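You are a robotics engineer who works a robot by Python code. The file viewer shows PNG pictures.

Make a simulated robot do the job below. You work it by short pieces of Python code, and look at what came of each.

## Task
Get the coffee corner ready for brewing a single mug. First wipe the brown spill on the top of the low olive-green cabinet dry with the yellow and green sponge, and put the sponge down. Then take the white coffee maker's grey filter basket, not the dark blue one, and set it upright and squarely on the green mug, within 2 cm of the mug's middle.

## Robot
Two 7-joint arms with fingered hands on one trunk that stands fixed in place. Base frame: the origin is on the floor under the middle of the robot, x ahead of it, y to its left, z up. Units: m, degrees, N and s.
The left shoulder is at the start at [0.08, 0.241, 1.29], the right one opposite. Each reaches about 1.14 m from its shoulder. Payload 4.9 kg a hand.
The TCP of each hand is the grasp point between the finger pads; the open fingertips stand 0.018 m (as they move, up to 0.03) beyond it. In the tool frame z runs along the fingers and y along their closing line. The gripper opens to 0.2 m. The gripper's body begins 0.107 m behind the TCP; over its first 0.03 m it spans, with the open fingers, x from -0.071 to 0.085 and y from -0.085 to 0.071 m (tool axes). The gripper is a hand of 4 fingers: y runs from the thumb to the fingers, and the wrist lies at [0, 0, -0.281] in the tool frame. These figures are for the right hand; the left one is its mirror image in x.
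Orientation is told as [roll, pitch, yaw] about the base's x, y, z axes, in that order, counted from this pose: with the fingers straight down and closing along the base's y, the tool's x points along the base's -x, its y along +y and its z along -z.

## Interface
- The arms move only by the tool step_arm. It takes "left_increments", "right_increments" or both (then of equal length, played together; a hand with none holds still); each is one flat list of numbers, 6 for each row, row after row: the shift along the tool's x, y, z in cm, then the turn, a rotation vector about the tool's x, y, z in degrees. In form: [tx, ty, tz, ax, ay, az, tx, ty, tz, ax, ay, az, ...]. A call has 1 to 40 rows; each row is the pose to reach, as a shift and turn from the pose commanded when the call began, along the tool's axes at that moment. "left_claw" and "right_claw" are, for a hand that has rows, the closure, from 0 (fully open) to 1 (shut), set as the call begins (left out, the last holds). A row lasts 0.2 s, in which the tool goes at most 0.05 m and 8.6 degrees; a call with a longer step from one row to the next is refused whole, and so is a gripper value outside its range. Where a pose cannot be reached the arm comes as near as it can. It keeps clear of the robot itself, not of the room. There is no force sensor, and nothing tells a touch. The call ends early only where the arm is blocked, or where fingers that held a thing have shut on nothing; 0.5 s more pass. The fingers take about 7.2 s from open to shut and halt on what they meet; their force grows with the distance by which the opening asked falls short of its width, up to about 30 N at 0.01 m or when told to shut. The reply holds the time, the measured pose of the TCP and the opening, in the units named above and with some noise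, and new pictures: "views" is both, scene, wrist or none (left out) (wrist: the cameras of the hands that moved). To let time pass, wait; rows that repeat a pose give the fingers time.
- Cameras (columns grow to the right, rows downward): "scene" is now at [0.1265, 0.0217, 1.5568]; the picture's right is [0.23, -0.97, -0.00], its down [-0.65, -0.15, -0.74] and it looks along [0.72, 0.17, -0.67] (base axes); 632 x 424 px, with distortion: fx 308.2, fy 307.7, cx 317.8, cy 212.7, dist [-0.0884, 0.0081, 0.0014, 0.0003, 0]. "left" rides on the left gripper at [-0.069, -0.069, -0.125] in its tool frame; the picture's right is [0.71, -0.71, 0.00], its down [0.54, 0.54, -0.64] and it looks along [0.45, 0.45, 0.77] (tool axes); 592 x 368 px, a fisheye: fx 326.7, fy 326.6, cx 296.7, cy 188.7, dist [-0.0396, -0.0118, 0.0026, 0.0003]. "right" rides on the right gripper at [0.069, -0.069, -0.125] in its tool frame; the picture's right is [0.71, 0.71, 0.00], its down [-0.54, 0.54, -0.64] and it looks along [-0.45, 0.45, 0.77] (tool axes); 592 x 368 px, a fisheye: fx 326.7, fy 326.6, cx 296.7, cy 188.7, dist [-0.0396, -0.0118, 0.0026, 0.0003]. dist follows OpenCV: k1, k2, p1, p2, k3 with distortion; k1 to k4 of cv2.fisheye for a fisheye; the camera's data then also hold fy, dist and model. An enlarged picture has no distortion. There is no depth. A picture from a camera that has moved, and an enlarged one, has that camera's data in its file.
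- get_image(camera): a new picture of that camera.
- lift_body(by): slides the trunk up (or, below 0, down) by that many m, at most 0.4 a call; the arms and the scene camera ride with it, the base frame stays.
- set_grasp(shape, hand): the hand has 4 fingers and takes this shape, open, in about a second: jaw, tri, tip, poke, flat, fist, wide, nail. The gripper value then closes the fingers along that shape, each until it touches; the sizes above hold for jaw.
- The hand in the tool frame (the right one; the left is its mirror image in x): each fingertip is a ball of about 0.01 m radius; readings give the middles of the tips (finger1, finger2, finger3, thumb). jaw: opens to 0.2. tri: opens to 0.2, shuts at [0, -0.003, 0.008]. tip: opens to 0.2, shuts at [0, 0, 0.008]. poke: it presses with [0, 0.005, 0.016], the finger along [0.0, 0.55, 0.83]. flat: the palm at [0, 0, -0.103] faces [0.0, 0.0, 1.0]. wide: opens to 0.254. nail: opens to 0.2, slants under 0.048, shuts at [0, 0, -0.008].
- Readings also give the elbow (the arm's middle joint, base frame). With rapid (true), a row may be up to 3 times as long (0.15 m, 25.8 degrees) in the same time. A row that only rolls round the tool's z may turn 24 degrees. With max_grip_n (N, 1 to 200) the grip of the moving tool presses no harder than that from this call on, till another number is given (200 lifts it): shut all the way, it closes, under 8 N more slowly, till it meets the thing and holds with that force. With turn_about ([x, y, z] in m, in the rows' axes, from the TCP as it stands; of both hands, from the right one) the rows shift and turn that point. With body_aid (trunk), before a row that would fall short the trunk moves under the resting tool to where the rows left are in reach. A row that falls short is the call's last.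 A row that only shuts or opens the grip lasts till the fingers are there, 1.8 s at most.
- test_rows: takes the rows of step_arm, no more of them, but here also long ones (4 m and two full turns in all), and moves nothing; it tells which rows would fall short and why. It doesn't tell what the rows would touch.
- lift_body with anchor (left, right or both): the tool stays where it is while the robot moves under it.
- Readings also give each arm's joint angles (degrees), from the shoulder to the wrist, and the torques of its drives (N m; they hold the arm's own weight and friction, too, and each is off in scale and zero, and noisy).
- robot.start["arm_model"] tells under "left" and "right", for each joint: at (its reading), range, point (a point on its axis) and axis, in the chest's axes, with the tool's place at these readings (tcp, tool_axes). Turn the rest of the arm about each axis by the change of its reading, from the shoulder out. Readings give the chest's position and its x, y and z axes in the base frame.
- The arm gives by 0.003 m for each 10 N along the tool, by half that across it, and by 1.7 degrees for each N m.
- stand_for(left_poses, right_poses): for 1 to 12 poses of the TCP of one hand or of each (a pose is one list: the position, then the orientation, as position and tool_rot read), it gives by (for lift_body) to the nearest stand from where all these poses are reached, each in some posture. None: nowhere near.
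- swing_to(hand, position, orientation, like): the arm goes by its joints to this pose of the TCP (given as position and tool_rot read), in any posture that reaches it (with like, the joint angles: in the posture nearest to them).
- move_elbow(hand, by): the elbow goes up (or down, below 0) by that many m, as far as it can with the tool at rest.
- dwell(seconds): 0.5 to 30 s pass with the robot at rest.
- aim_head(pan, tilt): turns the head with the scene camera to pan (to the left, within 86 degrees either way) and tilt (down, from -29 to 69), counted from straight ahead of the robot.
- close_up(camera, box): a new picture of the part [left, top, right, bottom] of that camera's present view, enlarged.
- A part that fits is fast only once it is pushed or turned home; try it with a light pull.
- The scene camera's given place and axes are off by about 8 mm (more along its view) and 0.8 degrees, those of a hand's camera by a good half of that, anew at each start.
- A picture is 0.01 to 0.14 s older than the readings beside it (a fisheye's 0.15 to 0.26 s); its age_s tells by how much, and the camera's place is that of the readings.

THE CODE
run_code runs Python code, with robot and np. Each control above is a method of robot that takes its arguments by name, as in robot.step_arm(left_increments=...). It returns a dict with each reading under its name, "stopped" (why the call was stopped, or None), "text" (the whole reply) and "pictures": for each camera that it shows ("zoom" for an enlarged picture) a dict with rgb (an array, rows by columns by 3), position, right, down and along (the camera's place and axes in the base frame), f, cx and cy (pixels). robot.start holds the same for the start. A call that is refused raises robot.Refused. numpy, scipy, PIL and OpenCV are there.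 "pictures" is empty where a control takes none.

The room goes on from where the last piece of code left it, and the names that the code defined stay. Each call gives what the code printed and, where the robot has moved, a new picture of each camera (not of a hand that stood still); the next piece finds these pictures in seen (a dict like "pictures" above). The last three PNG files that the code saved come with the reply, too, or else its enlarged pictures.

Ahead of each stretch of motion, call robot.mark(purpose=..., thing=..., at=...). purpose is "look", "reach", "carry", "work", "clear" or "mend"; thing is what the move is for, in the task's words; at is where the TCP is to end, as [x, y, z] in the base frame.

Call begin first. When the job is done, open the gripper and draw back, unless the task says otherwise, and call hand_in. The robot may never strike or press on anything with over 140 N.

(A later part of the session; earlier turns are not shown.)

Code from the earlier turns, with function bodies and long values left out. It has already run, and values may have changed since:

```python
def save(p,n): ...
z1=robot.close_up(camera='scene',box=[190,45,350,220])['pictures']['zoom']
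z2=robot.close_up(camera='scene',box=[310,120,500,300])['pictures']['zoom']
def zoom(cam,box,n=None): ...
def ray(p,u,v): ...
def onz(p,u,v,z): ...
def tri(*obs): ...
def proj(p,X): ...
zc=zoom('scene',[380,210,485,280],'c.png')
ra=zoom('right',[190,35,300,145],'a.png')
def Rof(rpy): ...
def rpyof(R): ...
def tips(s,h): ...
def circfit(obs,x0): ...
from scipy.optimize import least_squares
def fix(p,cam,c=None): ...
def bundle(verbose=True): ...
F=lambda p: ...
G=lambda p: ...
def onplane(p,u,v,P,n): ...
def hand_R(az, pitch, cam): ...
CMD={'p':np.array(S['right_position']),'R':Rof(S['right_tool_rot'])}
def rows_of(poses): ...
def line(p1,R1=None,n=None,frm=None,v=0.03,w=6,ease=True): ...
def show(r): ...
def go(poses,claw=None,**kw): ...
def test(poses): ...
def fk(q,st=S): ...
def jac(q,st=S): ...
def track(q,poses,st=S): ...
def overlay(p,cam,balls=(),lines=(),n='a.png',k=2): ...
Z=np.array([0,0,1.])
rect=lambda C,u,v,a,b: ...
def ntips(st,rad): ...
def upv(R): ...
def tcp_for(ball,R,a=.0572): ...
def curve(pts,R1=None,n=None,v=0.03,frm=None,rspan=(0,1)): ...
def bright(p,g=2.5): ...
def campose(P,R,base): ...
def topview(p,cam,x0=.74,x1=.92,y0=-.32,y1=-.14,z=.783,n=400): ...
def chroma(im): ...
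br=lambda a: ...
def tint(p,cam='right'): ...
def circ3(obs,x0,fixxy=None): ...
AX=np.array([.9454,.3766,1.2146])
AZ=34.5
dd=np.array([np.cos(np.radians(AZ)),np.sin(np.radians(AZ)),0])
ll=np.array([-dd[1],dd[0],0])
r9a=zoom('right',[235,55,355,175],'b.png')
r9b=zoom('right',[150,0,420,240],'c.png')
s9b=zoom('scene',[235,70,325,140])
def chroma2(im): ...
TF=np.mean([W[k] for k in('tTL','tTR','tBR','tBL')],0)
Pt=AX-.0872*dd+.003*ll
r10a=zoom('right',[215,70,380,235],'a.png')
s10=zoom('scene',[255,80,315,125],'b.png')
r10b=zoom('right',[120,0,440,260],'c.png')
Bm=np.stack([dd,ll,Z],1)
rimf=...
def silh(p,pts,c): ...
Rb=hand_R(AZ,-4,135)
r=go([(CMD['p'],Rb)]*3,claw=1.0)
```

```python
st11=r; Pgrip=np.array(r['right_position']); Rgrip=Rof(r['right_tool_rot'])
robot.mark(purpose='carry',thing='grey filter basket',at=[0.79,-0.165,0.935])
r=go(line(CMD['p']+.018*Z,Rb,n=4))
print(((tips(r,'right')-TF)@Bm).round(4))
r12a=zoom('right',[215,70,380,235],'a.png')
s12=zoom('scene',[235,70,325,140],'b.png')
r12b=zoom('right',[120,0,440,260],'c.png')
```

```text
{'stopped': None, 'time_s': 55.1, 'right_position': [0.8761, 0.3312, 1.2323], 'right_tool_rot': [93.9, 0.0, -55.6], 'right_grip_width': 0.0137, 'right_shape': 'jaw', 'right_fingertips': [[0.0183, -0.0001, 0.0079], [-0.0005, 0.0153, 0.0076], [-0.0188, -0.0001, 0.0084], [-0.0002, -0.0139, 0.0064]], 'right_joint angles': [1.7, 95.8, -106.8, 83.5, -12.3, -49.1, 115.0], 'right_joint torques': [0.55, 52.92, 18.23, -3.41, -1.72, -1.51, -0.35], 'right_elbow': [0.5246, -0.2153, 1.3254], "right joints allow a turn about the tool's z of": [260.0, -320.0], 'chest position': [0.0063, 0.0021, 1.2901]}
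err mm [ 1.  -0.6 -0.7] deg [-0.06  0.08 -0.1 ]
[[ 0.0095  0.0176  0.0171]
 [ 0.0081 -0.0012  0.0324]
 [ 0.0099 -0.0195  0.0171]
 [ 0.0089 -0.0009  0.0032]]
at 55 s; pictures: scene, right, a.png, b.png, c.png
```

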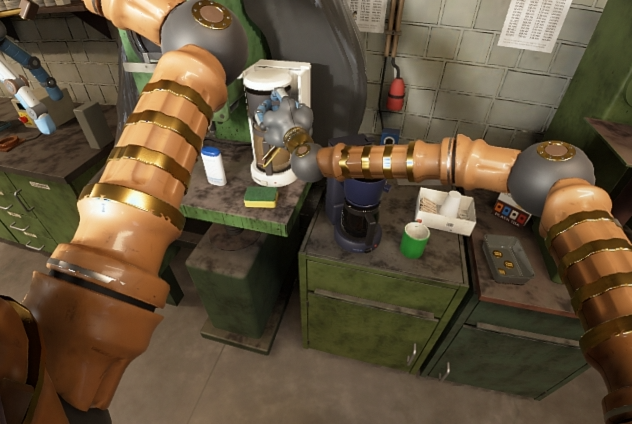

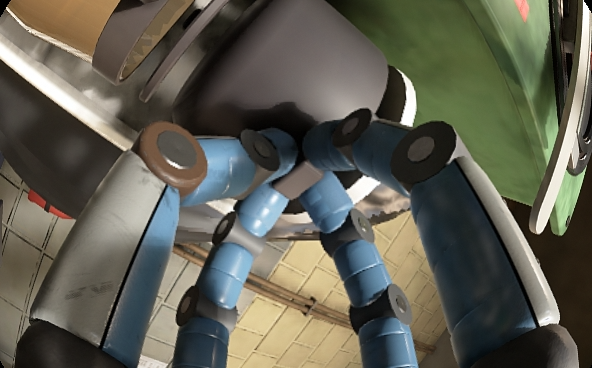

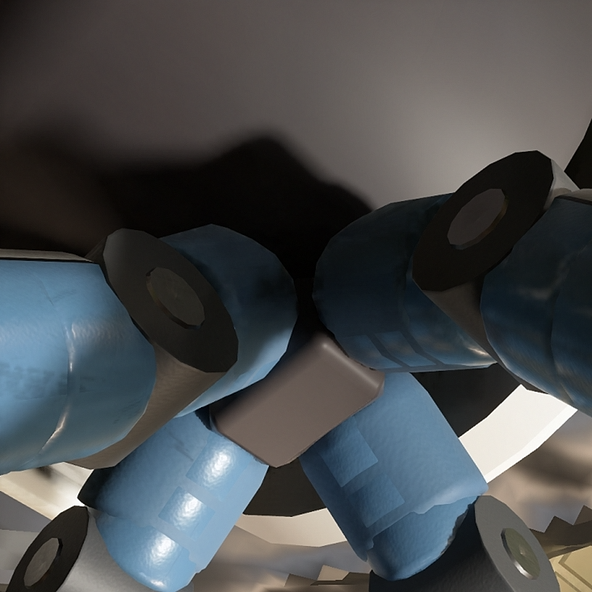

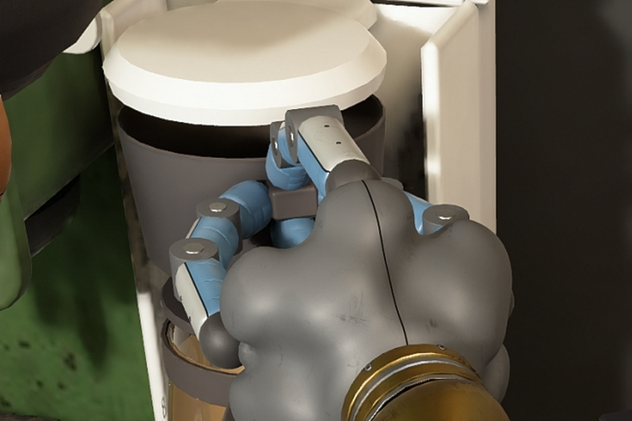

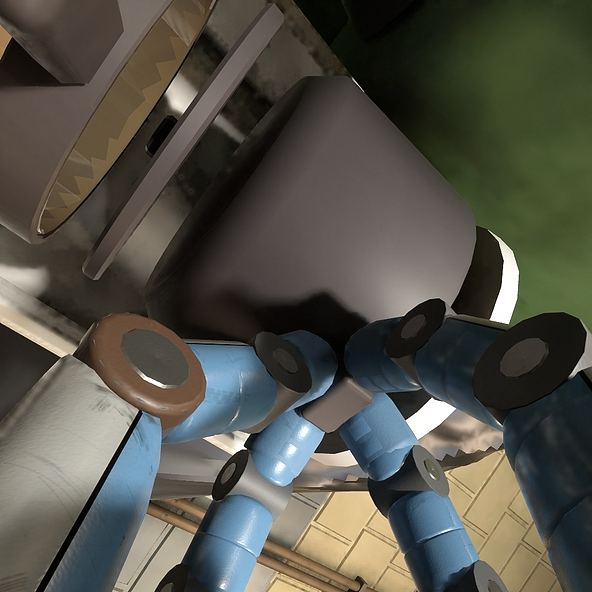

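```python
Bt=Rgrip.T@(np.array([.9433,.377,1.157])-Pgrip); print(Bt)
mf=circ3([(F(zc),[(141,108),(160,80),(200,71),(250,83),(283,110),(292,140),(275,165),(235,175),(185,164),(150,135)]),(G(ra),[(250,462),(436,470),(343,383),(345,549),(277,407),(408,527),(408,409),(277,521)])],[.859,-.119,.877,.04]);print(mf)
MUG=np.array([.8587,-.1193,.8765])
Rp=hand_R(30,-4,135)
off=lambda R:R@Bt
way=[np.array([.895,.360,1.177])-off(Rb),np.array([.84,.31,1.18])-off(Rb),np.array([.805,.19,1.18])-off(Rb),np.array([.80,.03,1.165])-off(Rp),np.array([.825,-.10,1.10])-off(Rp),np.array([.853,-.125,.985])-off(Rp),MUG+.025*Z-off(Rp)]
ps=curve(way,Rp,n=34,rspan=(.2,.8))
print(np.array([p+off(R) for p,R in ps]).round(3))
print('cheek clearance',min(np.linalg.norm((p+off(R))[:2]-[.966,.293]) for p,R in ps)-.0655)
test(ps)
```

```text
[-0.00061527 -0.06271951  0.07769507]
(array([ 0.8589, -0.1186,  0.878 ,  0.0395]), np.float64(2.86))
[[ 0.933  0.375  1.176]
 [ 0.922  0.371  1.176]
 [ 0.908  0.366  1.177]
 [ 0.893  0.359  1.177]
 [ 0.878  0.349  1.178]
 [ 0.862  0.337  1.179]
 [ 0.848  0.321  1.18 ]
 [ 0.835  0.302  1.18 ]
 [ 0.825  0.28   1.181]
 [ 0.817  0.256  1.181]
 [ 0.812  0.23   1.181]
 [ 0.807  0.202  1.18 ]
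 [ 0.804  0.175  1.18 ]
 [ 0.801  0.146  1.178]
 [ 0.799  0.118  1.177]
 [ 0.798  0.089  1.174]
 [ 0.797  0.06   1.17 ]
 [ 0.799  0.03   1.165]
 [ 0.801  0.     1.157]
 [ 0.806 -0.029  1.148]
 [ 0.811 -0.055  1.136]
 [ 0.817 -0.078  1.122]
 [ 0.823 -0.096  1.104]
 [ 0.83  -0.109  1.083]
 [ 0.837 -0.118  1.061]
 [ 0.843 -0.122  1.037]
 [ 0.848 -0.125  1.014]
 [ 0.852 -0.125  0.992]
 [ 0.855 -0.125  0.972]
 [ 0.856 -0.124  0.954]
 [ 0.857 -0.123  0.938]
 [ 0.858 -0.121  0.924]
 [ 0.858 -0.12   0.911]
 [ 0.859 -0.119  0.901]]
cheek clearance 0.02255433176940802
every row is in reach
right fingertips at the last pose, as now bent (base frame): [[0.785, -0.14, 0.959], [0.793, -0.156, 0.974], [0.803, -0.172, 0.959], [0.794, -0.156, 0.945]]
at 55 s; pictures: scene
```

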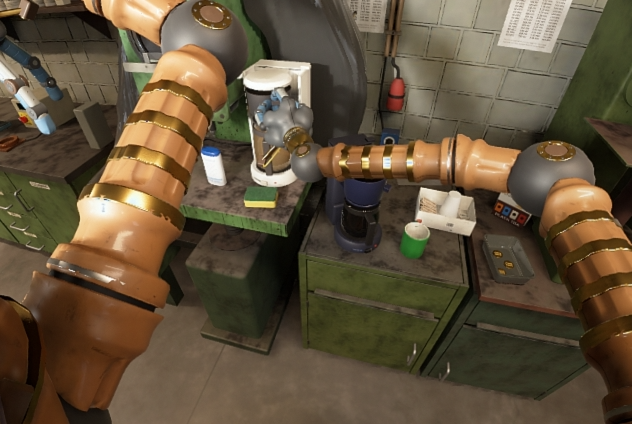

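```python
robot.mark(purpose='carry',thing='grey filter basket',at=(MUG-off(Rp)).round(3).tolist())
r=go(ps)
st13=r
s13=zoom('scene',[365,175,485,275],'a.png')
r13=zoom('right',[40,0,400,260],'b.png')
Bc=np.array(r['right_position'])+Rof(r['right_tool_rot'])@Bt;print(Bc)
```

```text
{'stopped': None, 'time_s': 63.0, 'right_position': [0.7866, -0.1622, 0.9594], 'right_tool_rot': [93.9, -0.1, -60.2], 'right_grip_width': 0.0136, 'right_shape': 'jaw', 'right_fingertips': [[0.0184, 0.0009, 0.0072], [-0.0005, 0.0153, 0.0076], [-0.0188, -0.0001, 0.0084], [-0.0004, -0.0134, 0.0073]], 'right_joint angles': [58.8, 75.7, -126.2, 107.0, -70.6, -43.6, 139.8], 'right_joint torques': [0.82, 36.21, 14.97, 5.03, -1.14, -2.8, -0.3], 'right_elbow': [0.3298, -0.5901, 1.1557], "right joints allow a turn about the tool's z of": [230.0, -320.0], 'chest position': [0.0051, -0.0002, 1.2889]}
err mm [-0.9 -2.5  0.8] deg [-0.14  0.04 -0.2 ]
[ 0.85792222 -0.12217763  0.90211134]
at 63 s; pictures: scene, right, a.png, b.png
```

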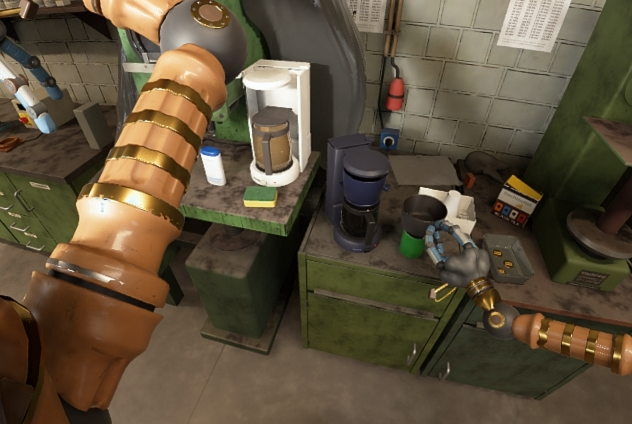

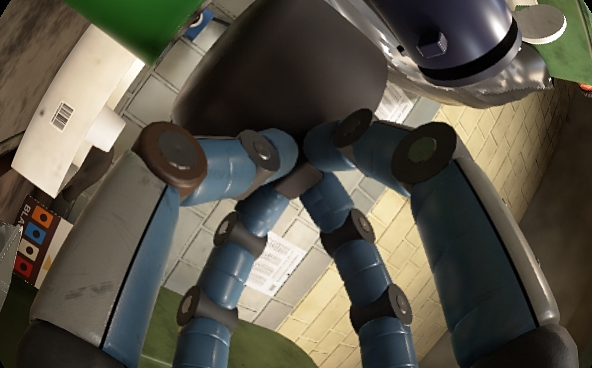

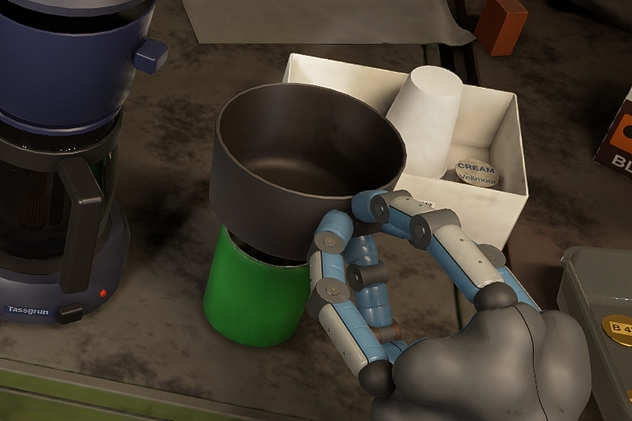

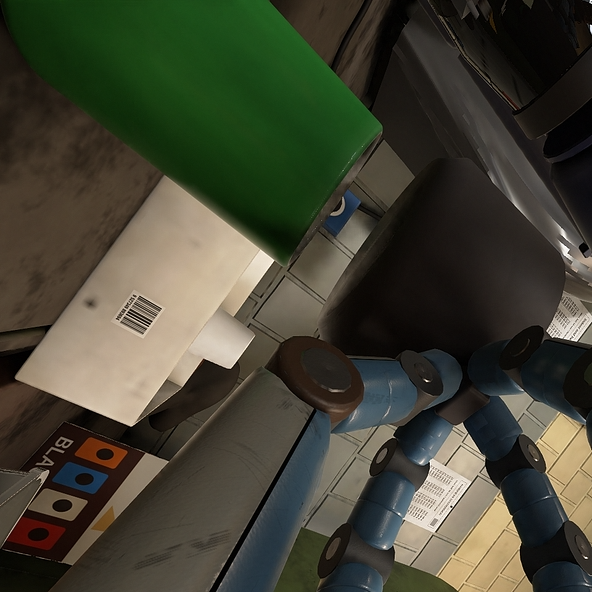

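```python
ring=lambda c,rad:[np.array(c)+rad*np.array([np.cos(t),np.sin(t),0]) for t in np.linspace(0,2*np.pi,60)]
L=[ring(MUG,.040),ring(Bc,.052),ring(Bc+.075*Z,.0654),ring([MUG[0],MUG[1],.783],.038)]
overlay(s13,'scene',[],L,'a.png',2);overlay(r13,'right',[],L,'b.png',2)
print(silh(G(r13),[(383,131),(287,267)],MUG),silh(G(r13),[(443,157),(319,322),(470,161),(324,338)],Bc))
```

```text
[(0.0372, 0.8778), (0.0395, 0.8776)] [(0.0515, 0.9028), (0.0493, 0.9029), (0.0592, 0.9123), (0.0547, 0.9091)]
at 63 s; pictures: a.png, b.png
```

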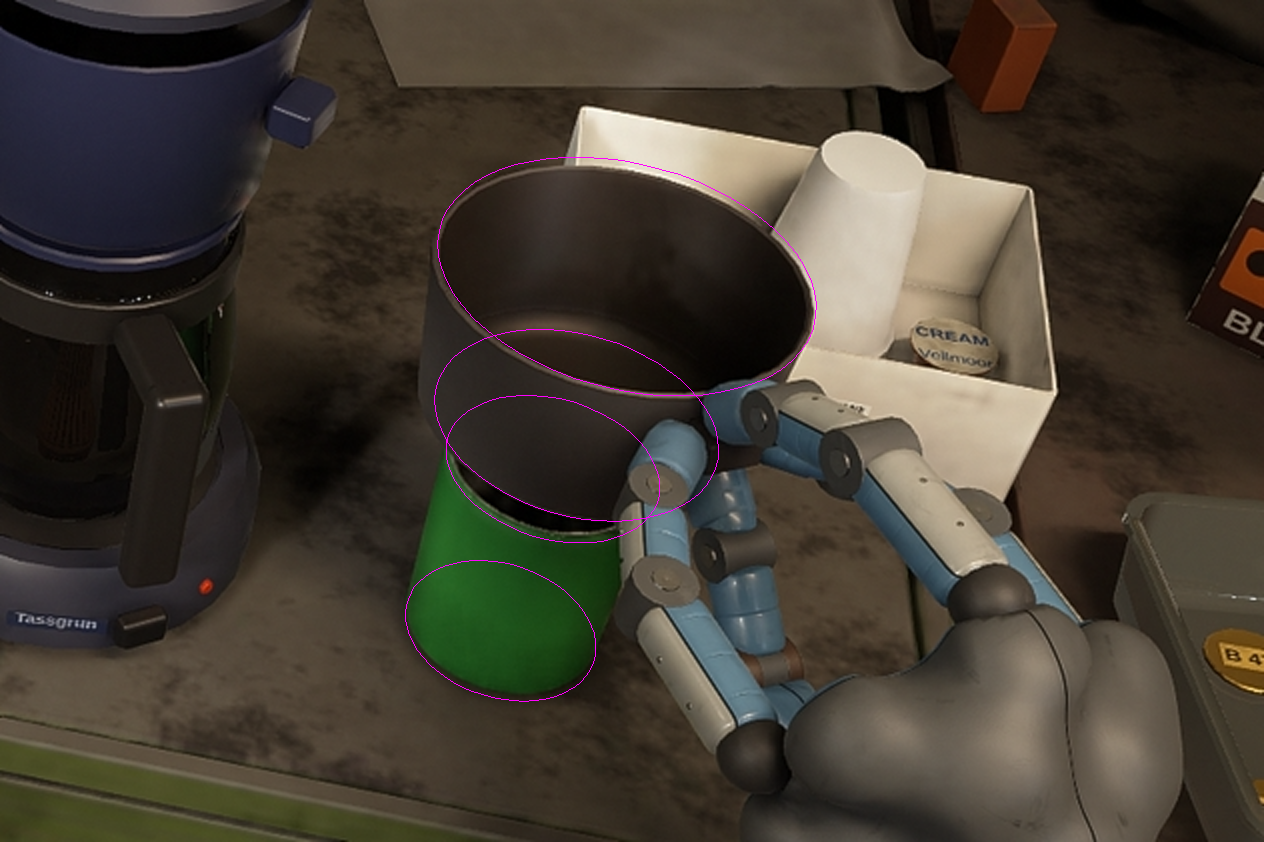

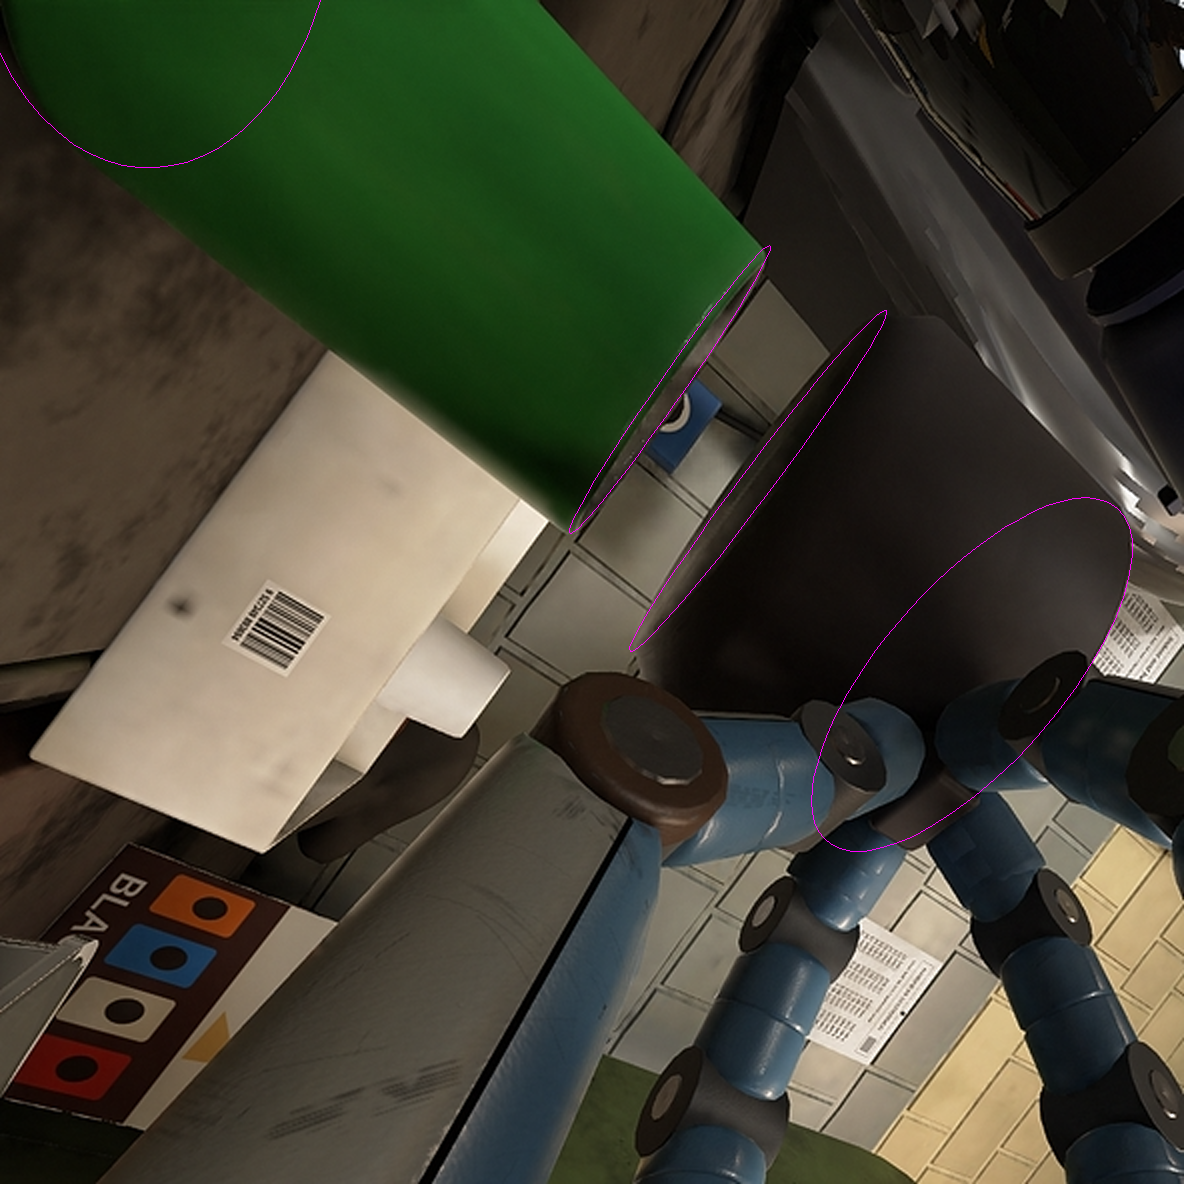

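```python
Pp=CMD['p']+[.003,0,-.0245]
robot.mark(purpose='carry',thing='grey filter basket',at=Pp.round(3).tolist())
r=go(line(Pp,Rp,n=7))
Bc=np.array(r['right_position'])+Rof(r['right_tool_rot'])@Bt;print(Bc)
s14=zoom('scene',[365,175,485,275],'a.png')
r14=zoom('right',[130,0,310,140]);save(bright(r14,2),'b.png')
```

```text
{'stopped': None, 'time_s': 64.8, 'right_position': [0.7904, -0.1609, 0.934], 'right_tool_rot': [93.9, -0.1, -60.2], 'right_grip_width': 0.0136, 'right_shape': 'jaw', 'right_fingertips': [[0.0184, -0.0004, 0.0075], [-0.0005, 0.0153, 0.0076], [-0.0188, -0.0001, 0.0084], [-0.0004, -0.0134, 0.0073]], 'right_joint angles': [57.6, 73.8, -127.4, 103.7, -73.6, -44.2, 142.2], 'right_joint torques': [0.88, 36.56, 14.08, 3.99, -1.08, -2.79, -0.41], 'right_elbow': [0.3334, -0.5791, 1.1427], "right joints allow a turn about the tool's z of": [30.0, -320.0], 'chest position': [0.005, -0.0002, 1.2892]}
err mm [-0.1 -1.2 -0.1] deg [-0.14  0.04 -0.2 ]
[ 0.86172222 -0.12087763  0.87671134]
at 65 s; pictures: scene, right, a.png, b.png
```

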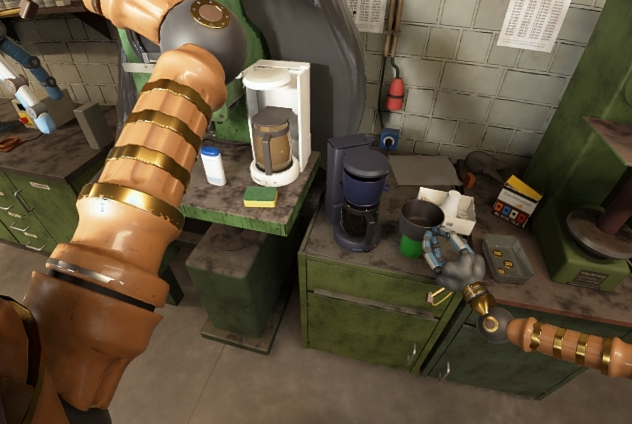

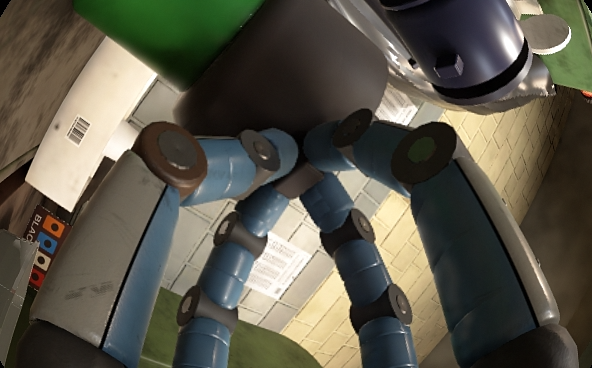

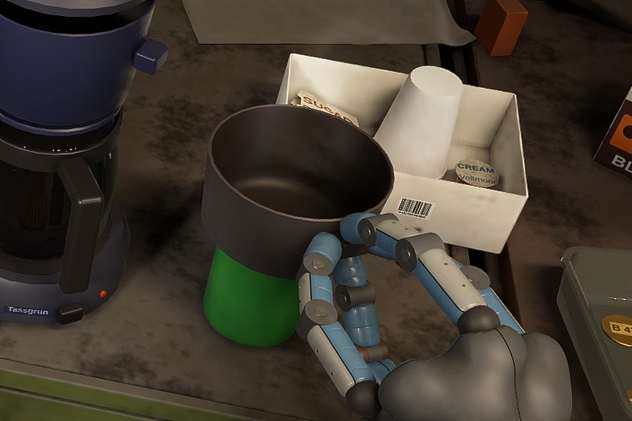

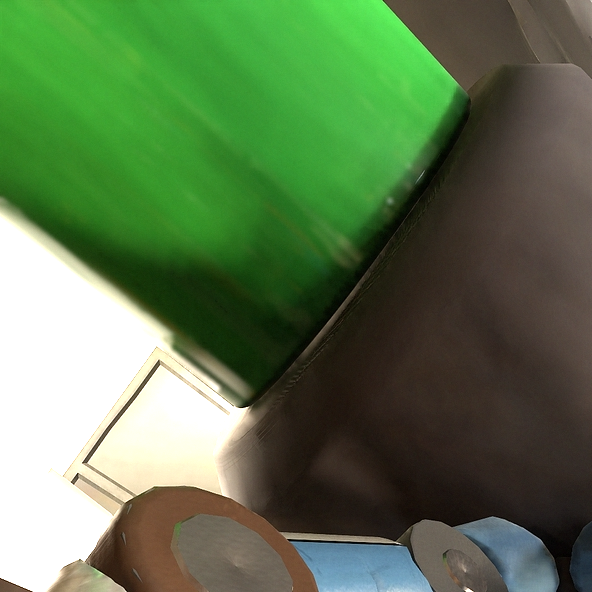

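```python
Pe=Pp-.13*Rp[:,2]+.07*Z
robot.mark(purpose='clear',thing='grey filter basket',at=Pe.round(3).tolist())
r=go([(Pp,Rp)],claw=0.78)
r15=zoom('right',[120,0,440,260],'b.png')
if r['right_grip_width']>0.03:
    ps=curve([Pp-.05*Rp[:,2]+.008*Z,Pe],Rp,n=18)
    t=robot.test_rows(right_increments=rows_of(ps))['text'];print(t)
    if t.startswith('every row'): r=go(ps,claw=0.1)
s15=zoom('scene',[365,175,485,275],'a.png')
```

```text
{'stopped': None, 'time_s': 66.3, 'right_position': [0.7905, -0.1609, 0.9342], 'right_tool_rot': [94.0, -0.1, -60.2], 'right_grip_width': 0.0428, 'right_shape': 'jaw', 'right_fingertips': [[0.0318, -0.0004, 0.0084], [0.0006, 0.0323, 0.008], [-0.0317, -0.0002, 0.0082], [0.0001, -0.0311, 0.0075]], 'right_joint angles': [57.6, 73.8, -127.3, 103.7, -73.6, -44.3, 142.2], 'right_joint torques': [0.96, 37.32, 14.86, 3.75, -1.05, -2.44, -0.38], 'right_elbow': [0.3334, -0.5791, 1.1427], "right joints allow a turn about the tool's z of": [30.0, -320.0], 'chest position': [0.005, -0.0002, 1.2891]}
err mm [ 0.  -1.2  0.1] deg [-0.09 -0.05 -0.2 ]
every row is in reach
right fingertips at the last pose, as now bent (base frame): [[0.669, -0.193, 0.996], [0.683, -0.222, 1.028], [0.701, -0.248, 0.996], [0.686, -0.22, 0.965]]
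{'stopped': None, 'time_s': 70.3, 'right_position': [0.6782, -0.2258, 0.9952], 'right_tool_rot': [94.0, -0.1, -60.3], 'right_grip_width': 0.1807, 'right_shape': 'jaw', 'right_fingertips': [[0.0995, 0.0004, 0.0076], [0.0004, 0.0995, 0.008], [-0.0996, -0.0004, 0.0069], [0.0003, -0.0996, 0.0076]], 'right_joint angles': [75.5, 79.8, -131.2, 122.8, -76.6, -42.1, 138.5], 'right_joint torques': [1.35, 32.91, 12.75, 5.66, -1.15, -2.45, -0.34], 'right_elbow': [0.2179, -0.6563, 1.1859], "right joints allow a turn about the tool's z of": [290.0, -320.0], 'chest position': [0.0044, -0.0, 1.2888]}
err mm [ 0.  -1.3  0.1] deg [-0.09 -0.05 -0.3 ]
at 70 s; pictures: scene, right, b.png, a.png
```

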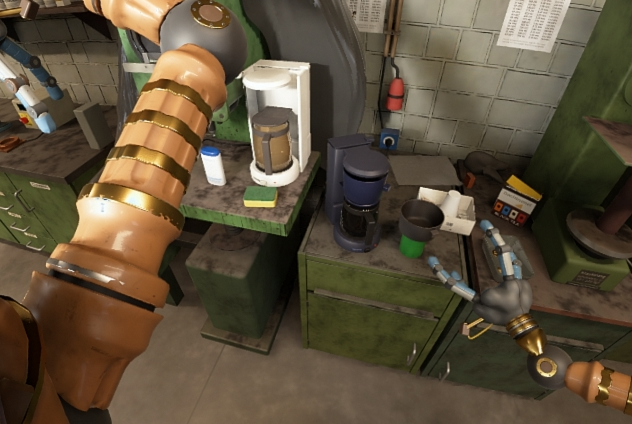

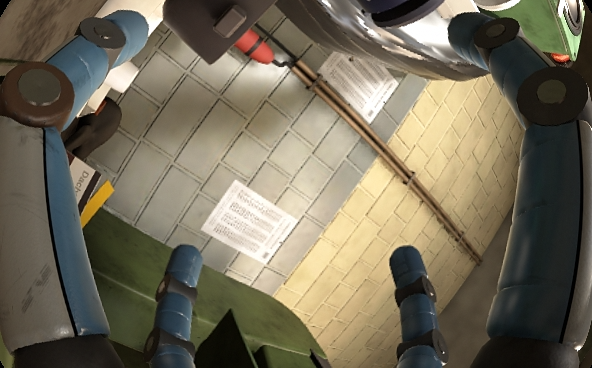

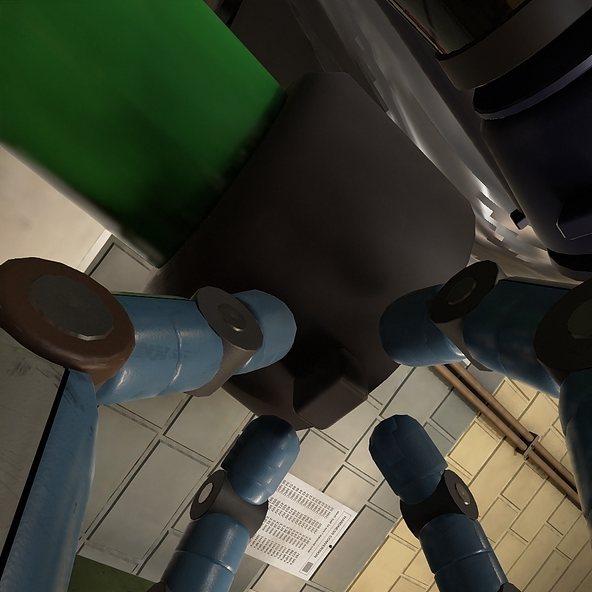

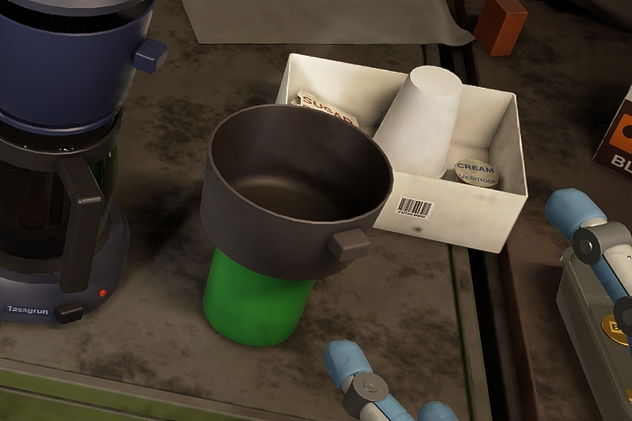

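```python
bp=np.array([onz(F(s15),x,y,.9525) for x,y in[(207,150),(222,120),(280,103),(340,115),(380,145),(394,180),(375,210),(325,222),(265,209),(222,180)]])
s=least_squares(lambda q:np.hypot(bp[:,0]-q[0],bp[:,1]-q[1])-q[2],[.86,-.12,.065]);print(s.x,np.linalg.norm(s.x[:2]-[.8595,-.120]))
print(tint(s15,'scene'))
zf=zoom('scene',[190,45,350,220]);save(np.vstack([z1['rgb'],zf['rgb']]),'a.png')
zg=zoom('scene',[310,120,500,300]);save(np.vstack([z2['rgb'],zg['rgb']]),'b.png')
```

```text
[ 0.8583709  -0.12015795  0.06567092] 0.0011400919199456186
{'mid': np.float64(0.6467), 'left': np.float64(1.2125), 'far': np.float64(0.5876), 'out1': np.float64(0.6056), 'out2': np.float64(0.5909), 'out3': np.float64(1.3436)}
at 70 s; pictures: a.png, b.png
```

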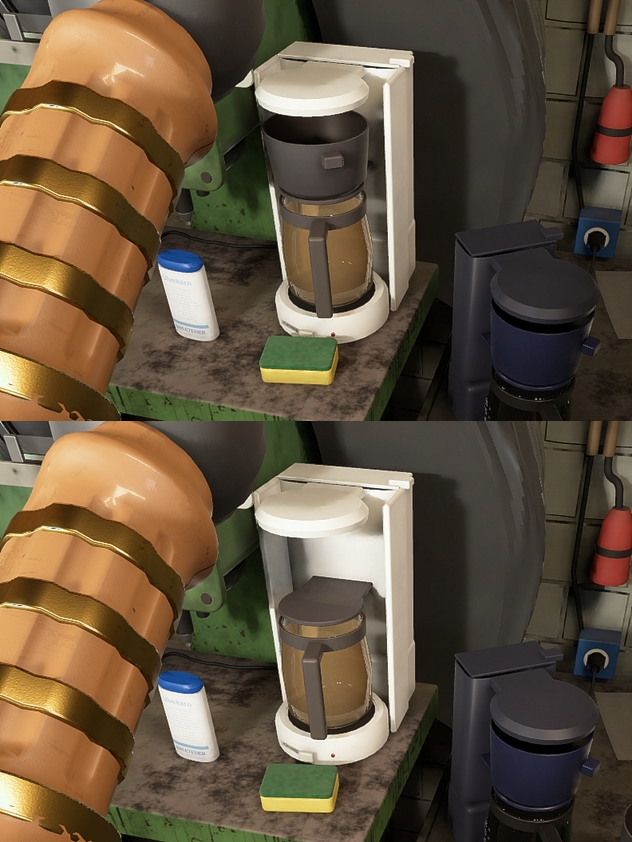

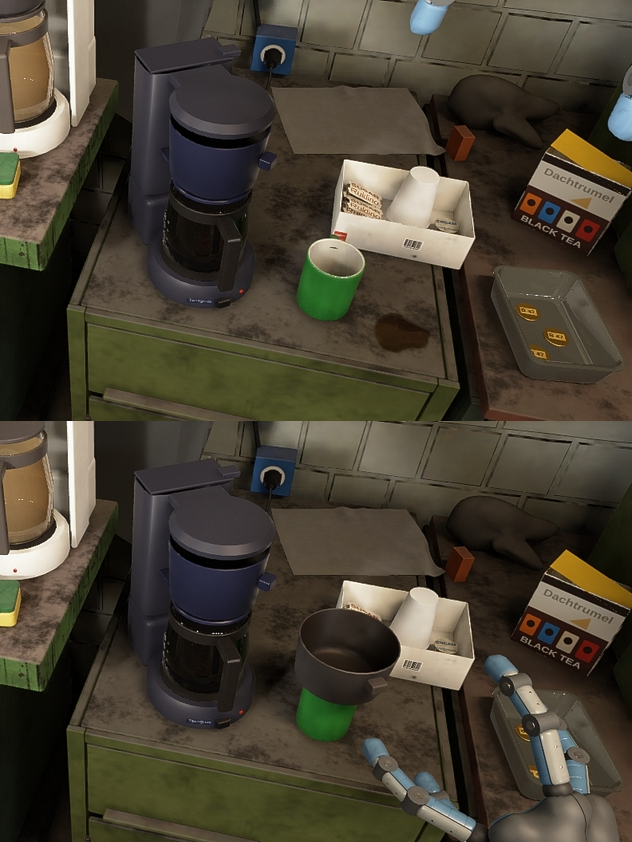

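Request:
hand_in()

```text
Handed in.
```

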